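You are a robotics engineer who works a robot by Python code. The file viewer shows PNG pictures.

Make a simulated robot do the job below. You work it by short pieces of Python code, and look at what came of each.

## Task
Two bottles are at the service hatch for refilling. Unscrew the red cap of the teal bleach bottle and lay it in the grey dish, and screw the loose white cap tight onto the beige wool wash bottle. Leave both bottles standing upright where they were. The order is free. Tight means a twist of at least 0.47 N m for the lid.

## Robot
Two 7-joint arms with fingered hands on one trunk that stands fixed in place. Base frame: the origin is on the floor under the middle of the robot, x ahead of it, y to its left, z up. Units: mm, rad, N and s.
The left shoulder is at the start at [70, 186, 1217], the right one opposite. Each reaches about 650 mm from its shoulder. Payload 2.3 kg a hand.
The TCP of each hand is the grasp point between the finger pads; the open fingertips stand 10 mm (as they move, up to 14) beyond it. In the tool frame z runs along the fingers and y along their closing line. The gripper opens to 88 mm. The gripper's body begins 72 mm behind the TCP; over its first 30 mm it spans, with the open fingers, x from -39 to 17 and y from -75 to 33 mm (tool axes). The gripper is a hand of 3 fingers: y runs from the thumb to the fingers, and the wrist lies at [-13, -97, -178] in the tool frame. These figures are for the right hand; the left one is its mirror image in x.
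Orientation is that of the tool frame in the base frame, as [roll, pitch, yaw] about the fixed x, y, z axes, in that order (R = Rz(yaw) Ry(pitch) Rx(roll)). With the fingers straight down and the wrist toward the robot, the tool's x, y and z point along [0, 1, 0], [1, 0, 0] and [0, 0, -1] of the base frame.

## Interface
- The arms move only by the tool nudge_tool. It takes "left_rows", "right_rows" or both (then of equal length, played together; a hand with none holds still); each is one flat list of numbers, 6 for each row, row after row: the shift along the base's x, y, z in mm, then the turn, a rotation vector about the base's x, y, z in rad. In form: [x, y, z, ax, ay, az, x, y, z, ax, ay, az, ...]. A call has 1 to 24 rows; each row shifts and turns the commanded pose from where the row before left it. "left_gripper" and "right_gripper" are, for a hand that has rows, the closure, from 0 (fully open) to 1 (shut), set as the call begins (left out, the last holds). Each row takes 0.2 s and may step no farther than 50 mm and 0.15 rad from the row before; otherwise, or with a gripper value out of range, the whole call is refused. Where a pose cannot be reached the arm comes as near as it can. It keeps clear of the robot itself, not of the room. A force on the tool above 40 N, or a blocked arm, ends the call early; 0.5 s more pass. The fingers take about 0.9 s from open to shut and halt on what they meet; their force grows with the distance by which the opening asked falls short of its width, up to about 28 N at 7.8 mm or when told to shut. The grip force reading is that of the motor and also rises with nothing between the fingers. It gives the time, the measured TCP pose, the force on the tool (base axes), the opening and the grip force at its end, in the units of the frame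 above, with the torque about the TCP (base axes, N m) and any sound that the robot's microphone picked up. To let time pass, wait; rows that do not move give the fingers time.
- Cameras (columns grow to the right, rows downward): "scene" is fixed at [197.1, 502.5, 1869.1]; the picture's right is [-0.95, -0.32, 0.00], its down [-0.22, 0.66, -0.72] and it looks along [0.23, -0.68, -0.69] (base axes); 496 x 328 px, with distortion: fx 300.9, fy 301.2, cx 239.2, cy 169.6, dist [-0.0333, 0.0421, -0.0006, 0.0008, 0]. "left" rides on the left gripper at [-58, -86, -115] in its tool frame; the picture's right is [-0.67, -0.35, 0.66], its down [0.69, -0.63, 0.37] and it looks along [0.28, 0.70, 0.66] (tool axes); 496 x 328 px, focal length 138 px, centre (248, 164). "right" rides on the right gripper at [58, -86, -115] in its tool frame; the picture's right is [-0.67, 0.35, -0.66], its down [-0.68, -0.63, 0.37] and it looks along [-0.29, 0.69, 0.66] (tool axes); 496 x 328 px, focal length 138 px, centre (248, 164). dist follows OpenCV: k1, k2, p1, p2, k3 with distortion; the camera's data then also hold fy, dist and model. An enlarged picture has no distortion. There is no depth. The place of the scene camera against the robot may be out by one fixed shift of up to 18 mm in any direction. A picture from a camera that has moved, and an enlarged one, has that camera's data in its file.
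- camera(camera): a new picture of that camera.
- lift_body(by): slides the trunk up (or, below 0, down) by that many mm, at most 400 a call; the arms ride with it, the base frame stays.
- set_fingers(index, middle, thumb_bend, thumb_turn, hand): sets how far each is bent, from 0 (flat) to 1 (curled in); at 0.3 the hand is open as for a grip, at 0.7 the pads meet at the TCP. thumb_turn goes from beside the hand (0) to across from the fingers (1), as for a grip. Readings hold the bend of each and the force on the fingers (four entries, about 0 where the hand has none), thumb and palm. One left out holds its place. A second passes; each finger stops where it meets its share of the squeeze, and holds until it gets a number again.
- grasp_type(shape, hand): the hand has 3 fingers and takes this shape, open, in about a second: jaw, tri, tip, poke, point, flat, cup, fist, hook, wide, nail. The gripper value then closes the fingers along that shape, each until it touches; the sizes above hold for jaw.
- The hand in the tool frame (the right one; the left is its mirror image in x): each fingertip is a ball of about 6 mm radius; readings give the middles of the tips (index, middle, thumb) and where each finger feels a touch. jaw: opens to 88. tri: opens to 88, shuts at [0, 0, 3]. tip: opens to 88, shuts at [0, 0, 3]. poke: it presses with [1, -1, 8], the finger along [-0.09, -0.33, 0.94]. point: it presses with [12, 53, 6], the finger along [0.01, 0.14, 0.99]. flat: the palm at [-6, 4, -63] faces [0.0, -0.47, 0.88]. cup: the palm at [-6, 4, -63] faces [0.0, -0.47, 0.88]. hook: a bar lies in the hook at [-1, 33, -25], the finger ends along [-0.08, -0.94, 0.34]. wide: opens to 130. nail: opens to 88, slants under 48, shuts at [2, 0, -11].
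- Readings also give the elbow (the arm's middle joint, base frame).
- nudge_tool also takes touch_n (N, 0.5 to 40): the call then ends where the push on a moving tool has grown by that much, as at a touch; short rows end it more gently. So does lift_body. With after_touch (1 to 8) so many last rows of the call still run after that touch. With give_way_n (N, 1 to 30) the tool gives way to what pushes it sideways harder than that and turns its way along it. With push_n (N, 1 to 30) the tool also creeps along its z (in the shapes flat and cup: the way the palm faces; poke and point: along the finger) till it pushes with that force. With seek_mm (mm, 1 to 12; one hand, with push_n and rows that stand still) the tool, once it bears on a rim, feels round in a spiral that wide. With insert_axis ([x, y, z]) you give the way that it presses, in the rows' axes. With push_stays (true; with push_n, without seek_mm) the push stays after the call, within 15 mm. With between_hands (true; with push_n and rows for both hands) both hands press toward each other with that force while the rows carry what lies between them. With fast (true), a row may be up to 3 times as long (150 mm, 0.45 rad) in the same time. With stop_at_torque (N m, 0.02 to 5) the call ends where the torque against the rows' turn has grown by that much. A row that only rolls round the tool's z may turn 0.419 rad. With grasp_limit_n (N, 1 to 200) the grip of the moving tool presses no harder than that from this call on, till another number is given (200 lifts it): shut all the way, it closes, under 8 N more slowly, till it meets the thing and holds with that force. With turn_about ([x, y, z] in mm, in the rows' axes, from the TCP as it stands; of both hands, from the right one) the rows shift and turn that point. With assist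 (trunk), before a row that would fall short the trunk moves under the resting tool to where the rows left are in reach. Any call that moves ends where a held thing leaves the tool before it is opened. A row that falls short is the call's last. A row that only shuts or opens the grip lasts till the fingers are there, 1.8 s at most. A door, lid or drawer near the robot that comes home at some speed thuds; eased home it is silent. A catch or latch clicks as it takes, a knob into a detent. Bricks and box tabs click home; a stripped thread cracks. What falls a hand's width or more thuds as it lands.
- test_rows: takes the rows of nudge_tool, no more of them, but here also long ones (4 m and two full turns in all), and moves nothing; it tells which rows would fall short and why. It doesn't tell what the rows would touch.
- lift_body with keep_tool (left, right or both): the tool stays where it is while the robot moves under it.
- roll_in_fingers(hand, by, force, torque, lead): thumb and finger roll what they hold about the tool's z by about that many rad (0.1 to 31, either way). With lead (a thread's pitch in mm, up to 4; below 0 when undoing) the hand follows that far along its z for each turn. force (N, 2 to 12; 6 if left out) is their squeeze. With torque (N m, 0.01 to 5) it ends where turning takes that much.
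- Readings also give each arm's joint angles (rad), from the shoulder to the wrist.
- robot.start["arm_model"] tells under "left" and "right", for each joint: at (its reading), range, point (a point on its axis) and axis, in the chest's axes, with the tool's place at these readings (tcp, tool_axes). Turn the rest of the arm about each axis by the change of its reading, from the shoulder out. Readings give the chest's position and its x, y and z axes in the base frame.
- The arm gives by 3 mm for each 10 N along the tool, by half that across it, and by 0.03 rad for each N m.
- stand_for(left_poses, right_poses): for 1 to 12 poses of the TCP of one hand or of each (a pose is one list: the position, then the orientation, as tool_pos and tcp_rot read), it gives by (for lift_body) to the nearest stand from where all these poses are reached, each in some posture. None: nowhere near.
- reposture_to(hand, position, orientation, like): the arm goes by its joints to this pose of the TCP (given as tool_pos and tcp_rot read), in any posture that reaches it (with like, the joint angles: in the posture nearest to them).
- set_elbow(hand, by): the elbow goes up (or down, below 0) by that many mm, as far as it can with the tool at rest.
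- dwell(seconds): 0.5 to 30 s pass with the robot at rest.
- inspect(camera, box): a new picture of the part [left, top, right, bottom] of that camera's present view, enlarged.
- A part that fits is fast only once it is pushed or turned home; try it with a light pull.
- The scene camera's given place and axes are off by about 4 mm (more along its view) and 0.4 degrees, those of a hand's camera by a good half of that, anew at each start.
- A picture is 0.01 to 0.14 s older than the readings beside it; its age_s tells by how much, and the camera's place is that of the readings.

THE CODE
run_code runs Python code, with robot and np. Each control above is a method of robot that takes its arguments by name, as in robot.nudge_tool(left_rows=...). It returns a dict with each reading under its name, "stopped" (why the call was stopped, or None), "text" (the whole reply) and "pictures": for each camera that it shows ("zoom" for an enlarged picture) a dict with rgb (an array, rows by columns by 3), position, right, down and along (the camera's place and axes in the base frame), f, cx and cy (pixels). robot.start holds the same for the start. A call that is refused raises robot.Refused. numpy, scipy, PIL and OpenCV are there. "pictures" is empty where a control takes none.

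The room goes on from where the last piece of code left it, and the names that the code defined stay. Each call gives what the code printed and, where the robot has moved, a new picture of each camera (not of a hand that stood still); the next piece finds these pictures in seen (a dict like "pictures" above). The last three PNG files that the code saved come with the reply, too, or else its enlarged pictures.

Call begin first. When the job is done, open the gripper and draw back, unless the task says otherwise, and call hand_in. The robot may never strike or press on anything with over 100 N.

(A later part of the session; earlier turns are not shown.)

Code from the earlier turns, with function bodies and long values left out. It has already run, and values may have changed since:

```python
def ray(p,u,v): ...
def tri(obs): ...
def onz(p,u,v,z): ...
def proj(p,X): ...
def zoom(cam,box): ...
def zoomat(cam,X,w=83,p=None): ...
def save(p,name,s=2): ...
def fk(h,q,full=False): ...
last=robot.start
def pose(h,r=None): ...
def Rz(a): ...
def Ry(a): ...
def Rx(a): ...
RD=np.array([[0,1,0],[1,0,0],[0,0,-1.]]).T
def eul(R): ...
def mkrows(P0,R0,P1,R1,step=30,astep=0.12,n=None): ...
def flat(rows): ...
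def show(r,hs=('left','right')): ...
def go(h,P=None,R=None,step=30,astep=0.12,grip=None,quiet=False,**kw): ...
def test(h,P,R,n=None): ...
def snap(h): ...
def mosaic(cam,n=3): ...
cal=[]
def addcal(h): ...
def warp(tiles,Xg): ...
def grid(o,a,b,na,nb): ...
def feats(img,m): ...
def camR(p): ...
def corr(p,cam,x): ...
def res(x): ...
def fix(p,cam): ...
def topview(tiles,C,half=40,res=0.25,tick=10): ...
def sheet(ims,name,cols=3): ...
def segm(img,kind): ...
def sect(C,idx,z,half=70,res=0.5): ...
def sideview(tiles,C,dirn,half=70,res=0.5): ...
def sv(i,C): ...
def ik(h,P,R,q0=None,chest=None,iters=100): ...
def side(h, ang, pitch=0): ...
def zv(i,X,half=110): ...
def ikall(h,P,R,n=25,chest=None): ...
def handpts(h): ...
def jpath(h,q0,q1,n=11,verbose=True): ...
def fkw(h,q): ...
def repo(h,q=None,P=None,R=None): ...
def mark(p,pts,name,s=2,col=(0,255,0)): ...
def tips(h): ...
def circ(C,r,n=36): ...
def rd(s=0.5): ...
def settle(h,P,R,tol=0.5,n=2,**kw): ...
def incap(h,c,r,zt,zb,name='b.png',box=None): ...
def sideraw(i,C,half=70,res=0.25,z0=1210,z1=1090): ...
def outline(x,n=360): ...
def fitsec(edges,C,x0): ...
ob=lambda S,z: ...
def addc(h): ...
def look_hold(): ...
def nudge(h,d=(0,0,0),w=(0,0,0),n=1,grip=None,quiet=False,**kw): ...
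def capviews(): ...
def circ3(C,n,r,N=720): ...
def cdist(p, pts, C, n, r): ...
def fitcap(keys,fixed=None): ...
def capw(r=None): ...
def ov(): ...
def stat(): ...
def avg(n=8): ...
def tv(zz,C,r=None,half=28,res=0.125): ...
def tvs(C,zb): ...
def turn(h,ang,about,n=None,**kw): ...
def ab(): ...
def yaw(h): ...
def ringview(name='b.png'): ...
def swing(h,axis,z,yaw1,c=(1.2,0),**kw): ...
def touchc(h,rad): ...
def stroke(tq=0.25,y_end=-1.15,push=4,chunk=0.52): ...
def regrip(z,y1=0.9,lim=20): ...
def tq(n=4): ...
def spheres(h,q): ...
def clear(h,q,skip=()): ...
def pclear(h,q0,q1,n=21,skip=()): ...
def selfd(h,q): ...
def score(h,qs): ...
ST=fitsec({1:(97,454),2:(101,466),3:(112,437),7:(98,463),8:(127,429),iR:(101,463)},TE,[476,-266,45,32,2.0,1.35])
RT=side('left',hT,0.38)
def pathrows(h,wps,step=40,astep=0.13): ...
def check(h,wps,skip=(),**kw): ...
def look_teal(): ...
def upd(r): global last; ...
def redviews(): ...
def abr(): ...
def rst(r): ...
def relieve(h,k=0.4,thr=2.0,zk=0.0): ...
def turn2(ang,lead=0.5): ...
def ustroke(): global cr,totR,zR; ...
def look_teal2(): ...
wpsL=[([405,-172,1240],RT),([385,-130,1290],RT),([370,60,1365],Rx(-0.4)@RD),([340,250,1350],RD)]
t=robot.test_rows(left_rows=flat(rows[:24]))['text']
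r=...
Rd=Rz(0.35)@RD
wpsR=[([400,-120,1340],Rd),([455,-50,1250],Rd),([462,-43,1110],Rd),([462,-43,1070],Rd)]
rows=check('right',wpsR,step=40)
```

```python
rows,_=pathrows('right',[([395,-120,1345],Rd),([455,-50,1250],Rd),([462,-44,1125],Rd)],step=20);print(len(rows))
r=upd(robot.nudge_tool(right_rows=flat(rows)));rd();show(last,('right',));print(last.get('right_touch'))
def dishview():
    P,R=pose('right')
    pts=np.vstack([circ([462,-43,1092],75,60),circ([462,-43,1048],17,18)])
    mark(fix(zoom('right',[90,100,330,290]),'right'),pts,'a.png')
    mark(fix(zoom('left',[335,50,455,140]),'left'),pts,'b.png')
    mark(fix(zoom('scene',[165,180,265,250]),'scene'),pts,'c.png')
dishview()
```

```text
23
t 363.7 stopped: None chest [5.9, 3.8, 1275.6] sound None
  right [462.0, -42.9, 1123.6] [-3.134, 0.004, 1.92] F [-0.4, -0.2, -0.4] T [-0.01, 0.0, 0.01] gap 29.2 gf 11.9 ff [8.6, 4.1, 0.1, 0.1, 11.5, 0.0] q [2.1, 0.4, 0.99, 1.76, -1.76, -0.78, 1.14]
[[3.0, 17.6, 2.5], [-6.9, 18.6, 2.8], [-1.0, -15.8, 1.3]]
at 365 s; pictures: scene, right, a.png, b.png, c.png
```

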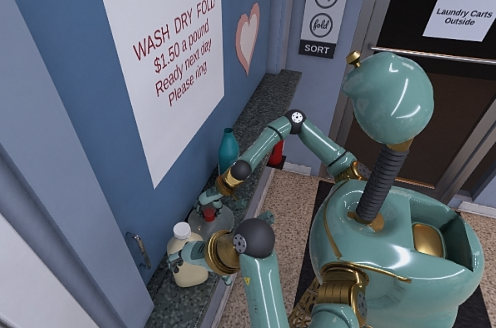

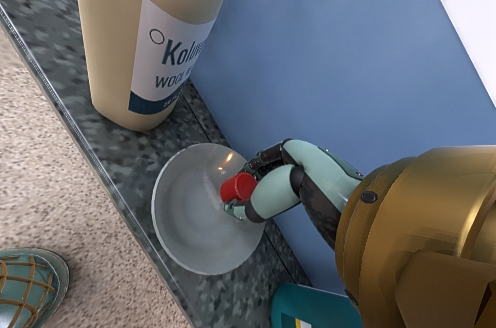

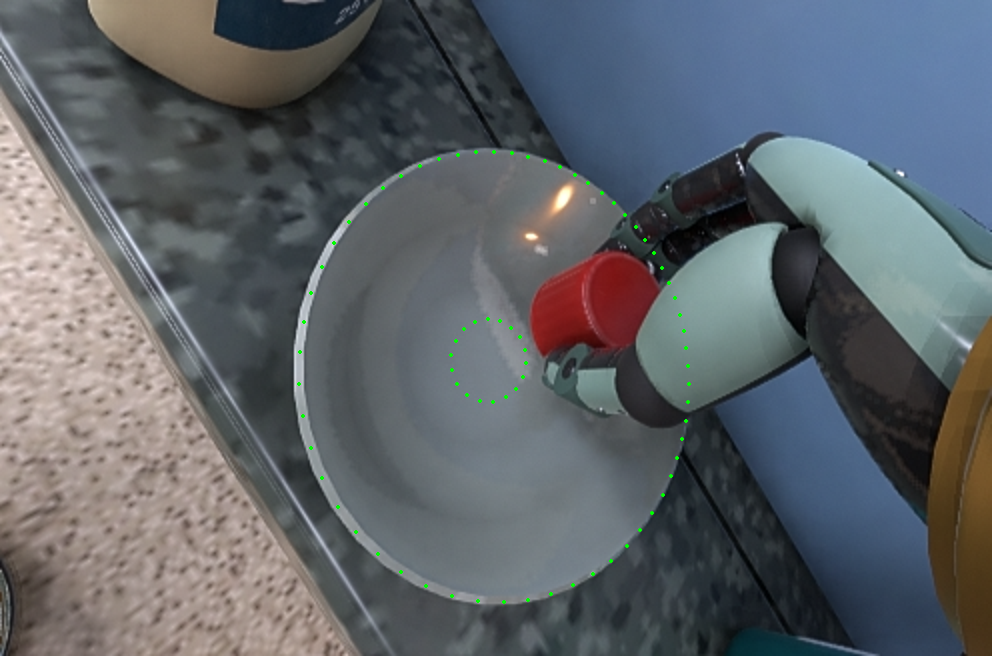

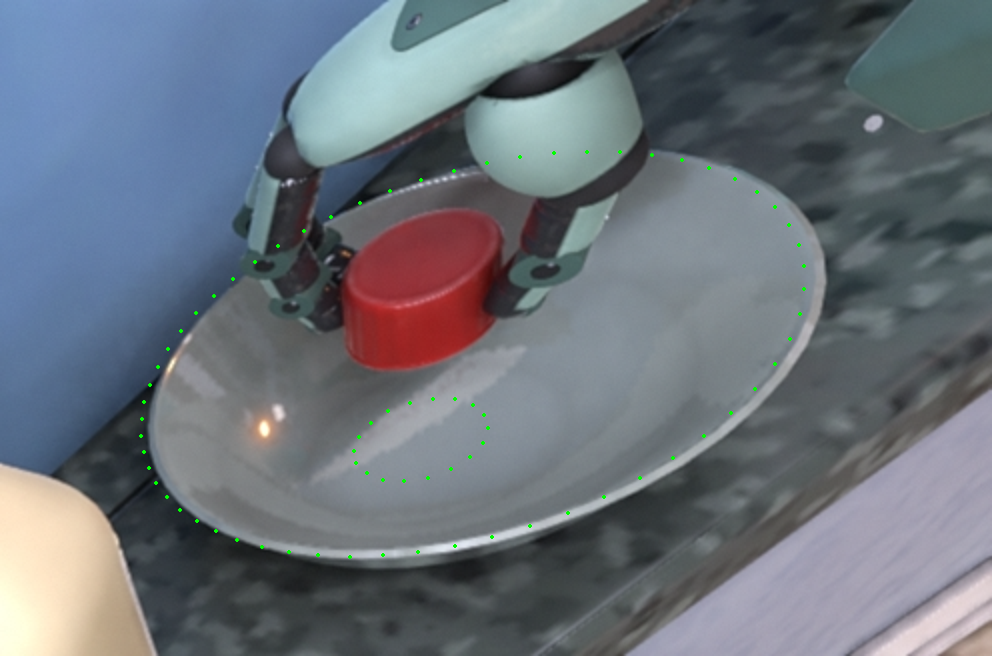

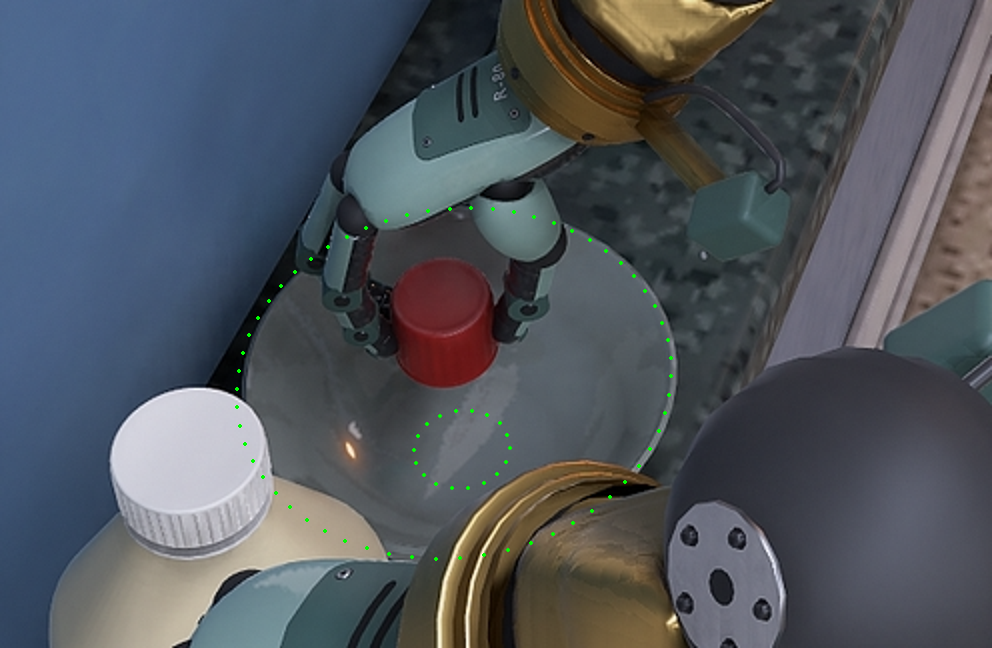

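```python
r=nudge('right',[-1.5,-0.5,-44],n=8,touch_n=2.5)
if not r['stopped']: r=nudge('right',[0,0,-22],n=22,touch_n=2)
rd(1);show(last,('right',));print(last['right_mean force'],last.get('right_touch'))
dishview()
```

```text
t 370.2 stopped: None chest [5.8, 3.6, 1275.6] sound None
  right [461.5, -45.7, 1079.6] [-3.136, 0.004, 1.92] F [0.0, -0.6, 0.1] T [0.01, -0.03, -0.03] gap 28.2 gf 12.3 ff [8.2, 3.6, 0.0, 0.0, 11.2, 0.0] q [2.0, 0.39, 0.92, 1.78, -1.95, -0.72, 1.29]
t 374.6 stopped: stopped in row 19 (right hand): the force on the tool changed by as much as was asked; the commanded pose now lies on the row's line, as far along as the tool got chest [5.7, 1.8, 1276.9] sound None
  right [462.1, -46.4, 1064.4] [-3.136, 0.004, 1.92] F [0.4, 0.1, 0.8] T [-0.01, -0.03, 0.03] gap 27.8 gf 12.1 ff [8.3, 4.0, 0.0, 0.1, 11.5, 0.1] q [1.96, 0.38, 0.91, 1.76, -2.02, -0.7, 1.33]
t 375.7 stopped: None chest [5.5, 1.8, 1276.9] sound None
  right [461.9, -46.4, 1064.5] [-3.136, 0.004, 1.92] F [-0.3, -0.2, 0.8] T [0.0, -0.03, 0.01] gap 27.2 gf 12.0 ff [7.9, 4.2, 0.1, 0.0, 11.4, 0.0] q [1.96, 0.38, 0.91, 1.76, -2.02, -0.7, 1.33]
[0.16, 0.42, 1.03] [[4.6, 18.5, 4.6], [-8.0, 18.2, 2.5], [-0.6, -15.7, 3.4]]
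at 377 s; pictures: scene, right, a.png, b.png, c.png
```

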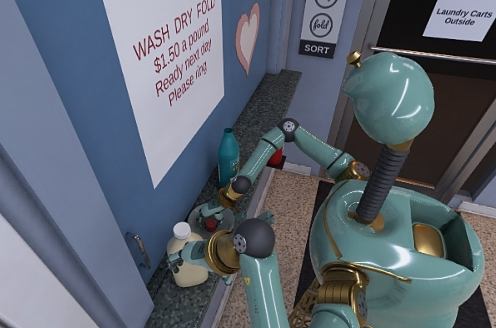

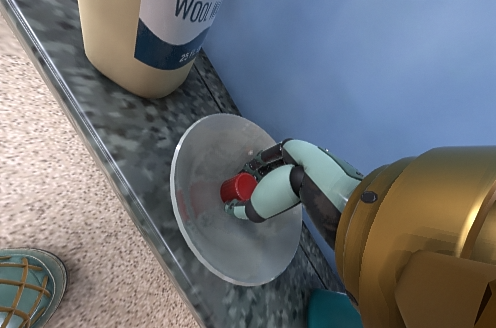

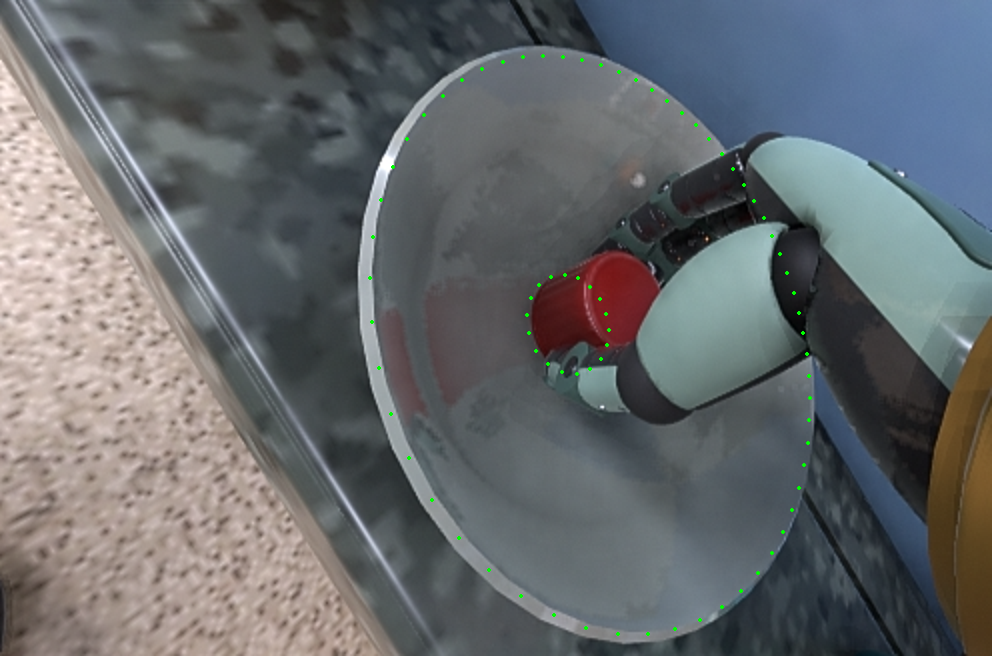

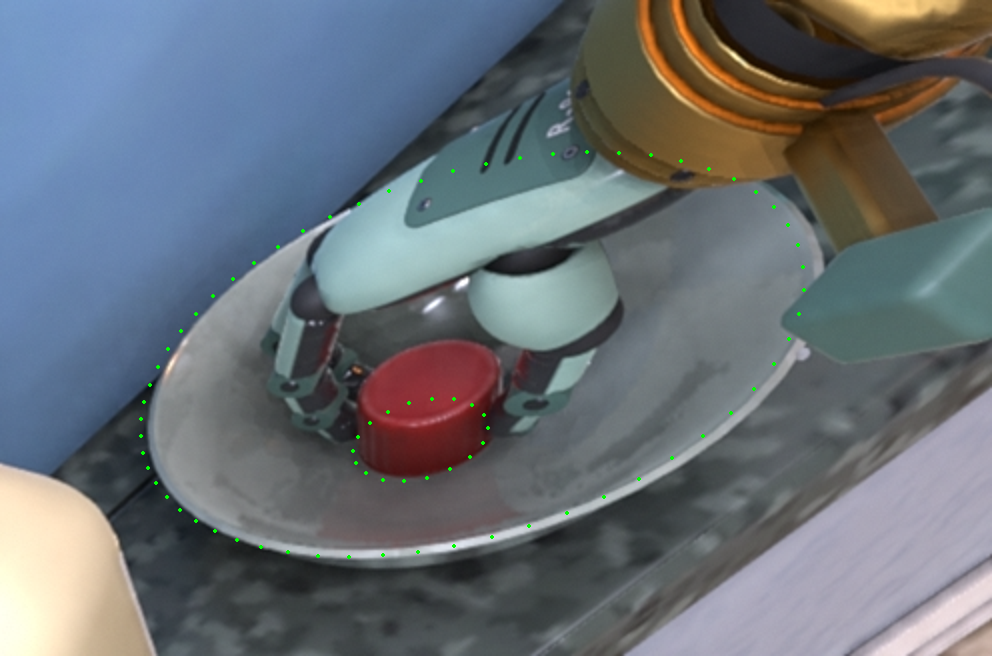

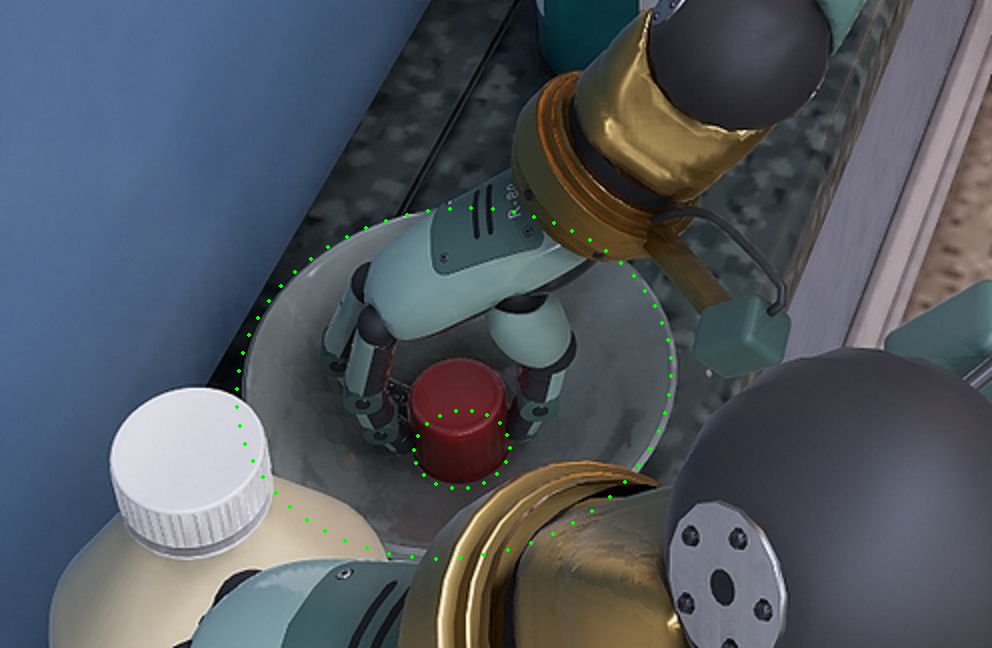

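```python
nudge('right',n=3,grip=0.46);rd(1);print(last['right_fingertips'],last.get('right_touch'))
r=nudge('right',[0,0,35],n=7,touch_n=2.5)
if not r['stopped']:
    go('right',[455,-50,1250],Rd,step=20)
    go('right',[345,-130,1350],Rz(0.2)@RD,step=20,grip=0.0)
rd(2);show(last)
iL=addc('left');iR=addc('right');iS=addc('scene')
G=grid([600,350,1044],[0,-0.8,0],[-0.8,0,0],1000,300)
sheet([warp(cal[i]['ft'],G)[0] for i in (1,iR,4,iL)],'a.png',1)
sheet([topview(cal[i]['ft'],[459.8,101.2,1275.5],half=60,res=0.3) for i in (iL,iR,iS)]+[topview(cal[i]['ft'],[476.4,-265.9,1288],half=60,res=0.3) for i in (iL,iR,iS)],'b.png',3)
save(zoom('right',[0,10,290,240]),'c.png')
```

```text
t 380.8 stopped: None chest [6.1, 1.6, 1276.9] sound None
  right [462.1, -46.4, 1064.1] [-3.136, 0.004, 1.92] F [-0.4, -0.6, -0.3] T [-0.01, 0.0, 0.0] gap 47.2 gf 0.1 ff [0.0, 0.0, 0.0, 0.0, 0.0, 0.1] q [1.96, 0.37, 0.91, 1.76, -2.02, -0.7, 1.34]
[[5.3, 29.1, 4.4], [-10.1, 29.7, 2.7], [-0.3, -30.5, 2.9]] None
t 383.8 stopped: None chest [5.9, 1.6, 1276.9] sound None
  right [461.8, -45.0, 1098.0] [-3.136, 0.004, 1.92] F [0.1, -0.2, 0.7] T [0.0, 0.03, 0.0] gap 47.2 gf 0.0 ff [0.0, 0.1, 0.0, 0.0, 0.1, 0.0] q [2.07, 0.39, 0.93, 1.77, -1.86, -0.73, 1.23]
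t 386.0 stopped: None chest [5.4, 1.5, 1277.4] sound None
  right [453.5, -50.0, 1251.0] [3.139, -0.006, 1.922] F [-0.1, -0.3, -0.4] T [0.01, 0.02, 0.0] gap 47.2 gf 0.2 ff [0.1, 0.1, 0.0, 0.0, 0.1, 0.1] q [2.36, 0.44, 1.14, 1.6, -1.31, -1.02, 0.77]
t 388.5 stopped: None chest [4.7, 1.1, 1276.1] sound None
  right [346.0, -129.7, 1351.4] [-3.14, 0.001, 1.774] F [0.4, -1.3, 0.0] T [0.01, 0.02, 0.0] gap 82.4 gf 0.0 ff [0.0, 0.0, 0.0, 0.0, 0.0, 0.0] q [2.72, 0.76, 1.31, 1.8, -1.12, -1.49, 0.83]
t 390.7 stopped: None chest [4.6, 1.3, 1276.1] sound None
  left [339.4, 249.2, 1350.9] [3.141, 0.008, 1.572] F [-0.6, -0.5, -0.2] T [0.05, -0.01, 0.03] gap 80.6 gf 0.1 ff [0.0, 0.1, 0.0, 0.0, 0.0, 0.0] q [2.51, 1.09, 1.63, 1.78, -1.36, -1.85, 0.73]
  right [345.6, -129.5, 1351.4] [-3.14, 0.003, 1.774] F [0.5, 0.1, 0.8] T [-0.04, 0.01, 0.0] gap 82.4 gf 0.0 ff [0.1, 0.0, 0.1, 0.0, 0.0, 0.0] q [2.72, 0.76, 1.31, 1.8, -1.12, -1.49, 0.83]
at 399 s; pictures: scene, right, a.png, b.png, c.png
```

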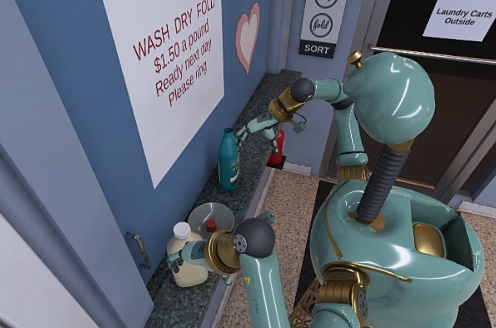

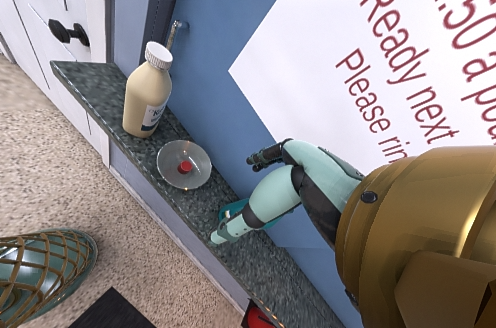

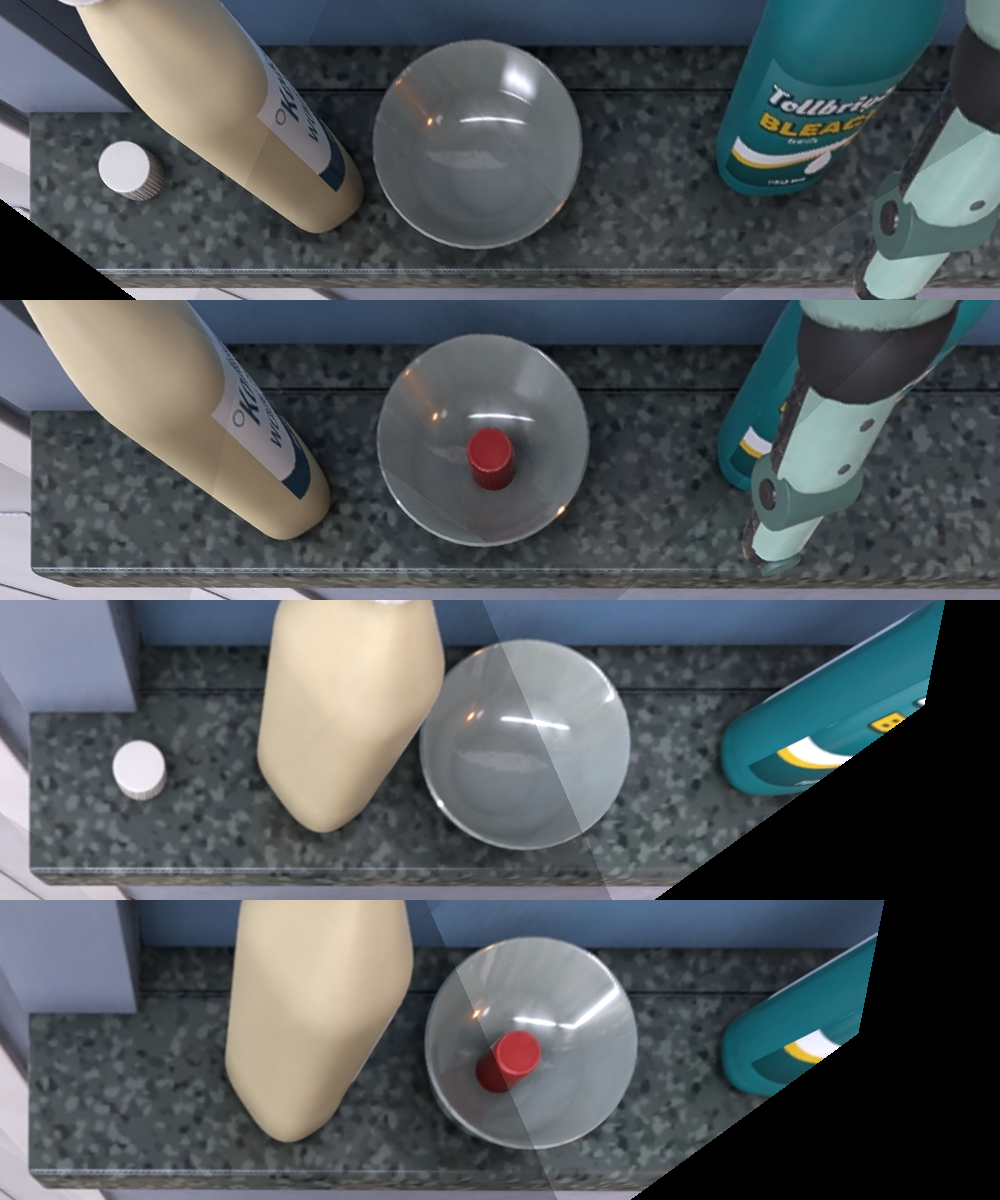

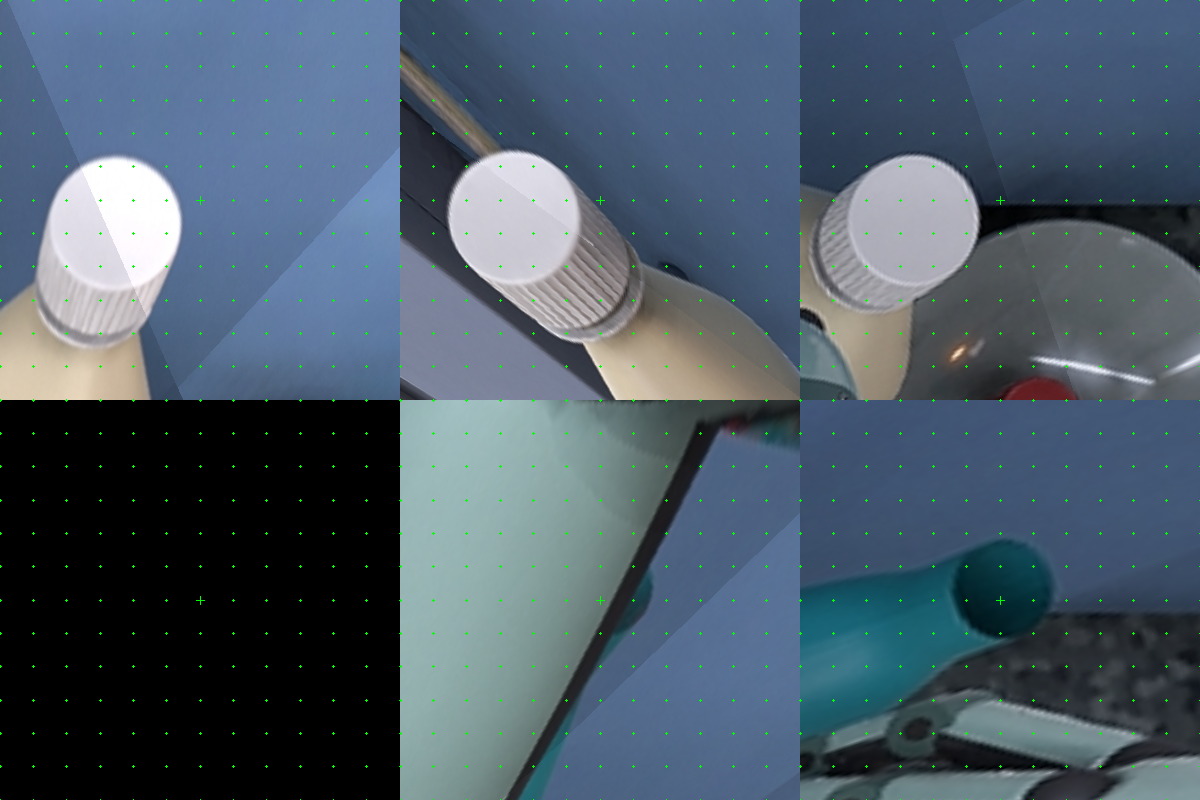

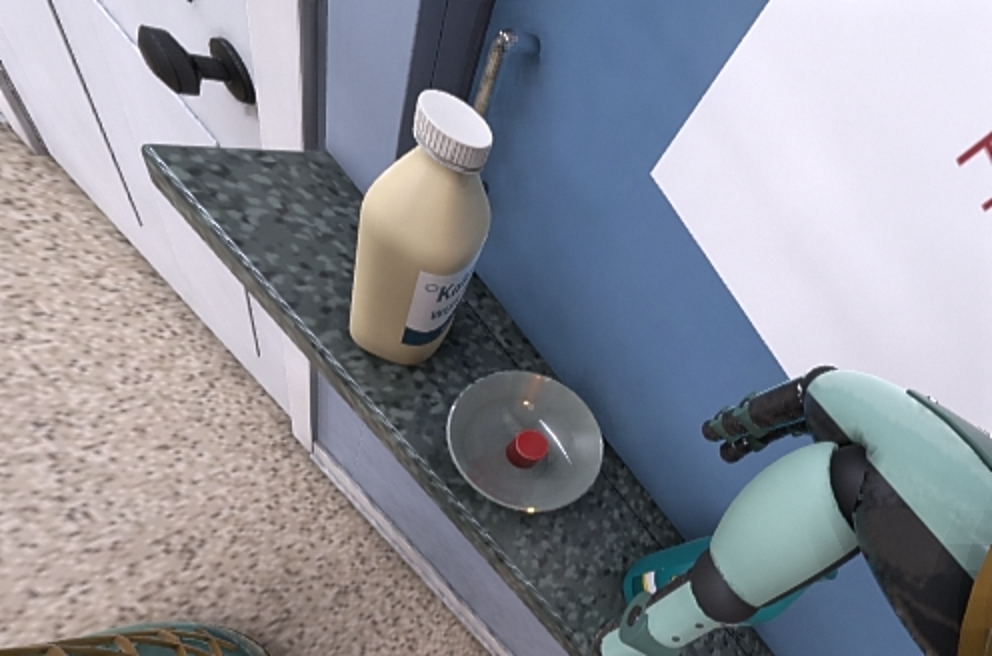

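Request:
hand_in()

```text
Handed in.
```

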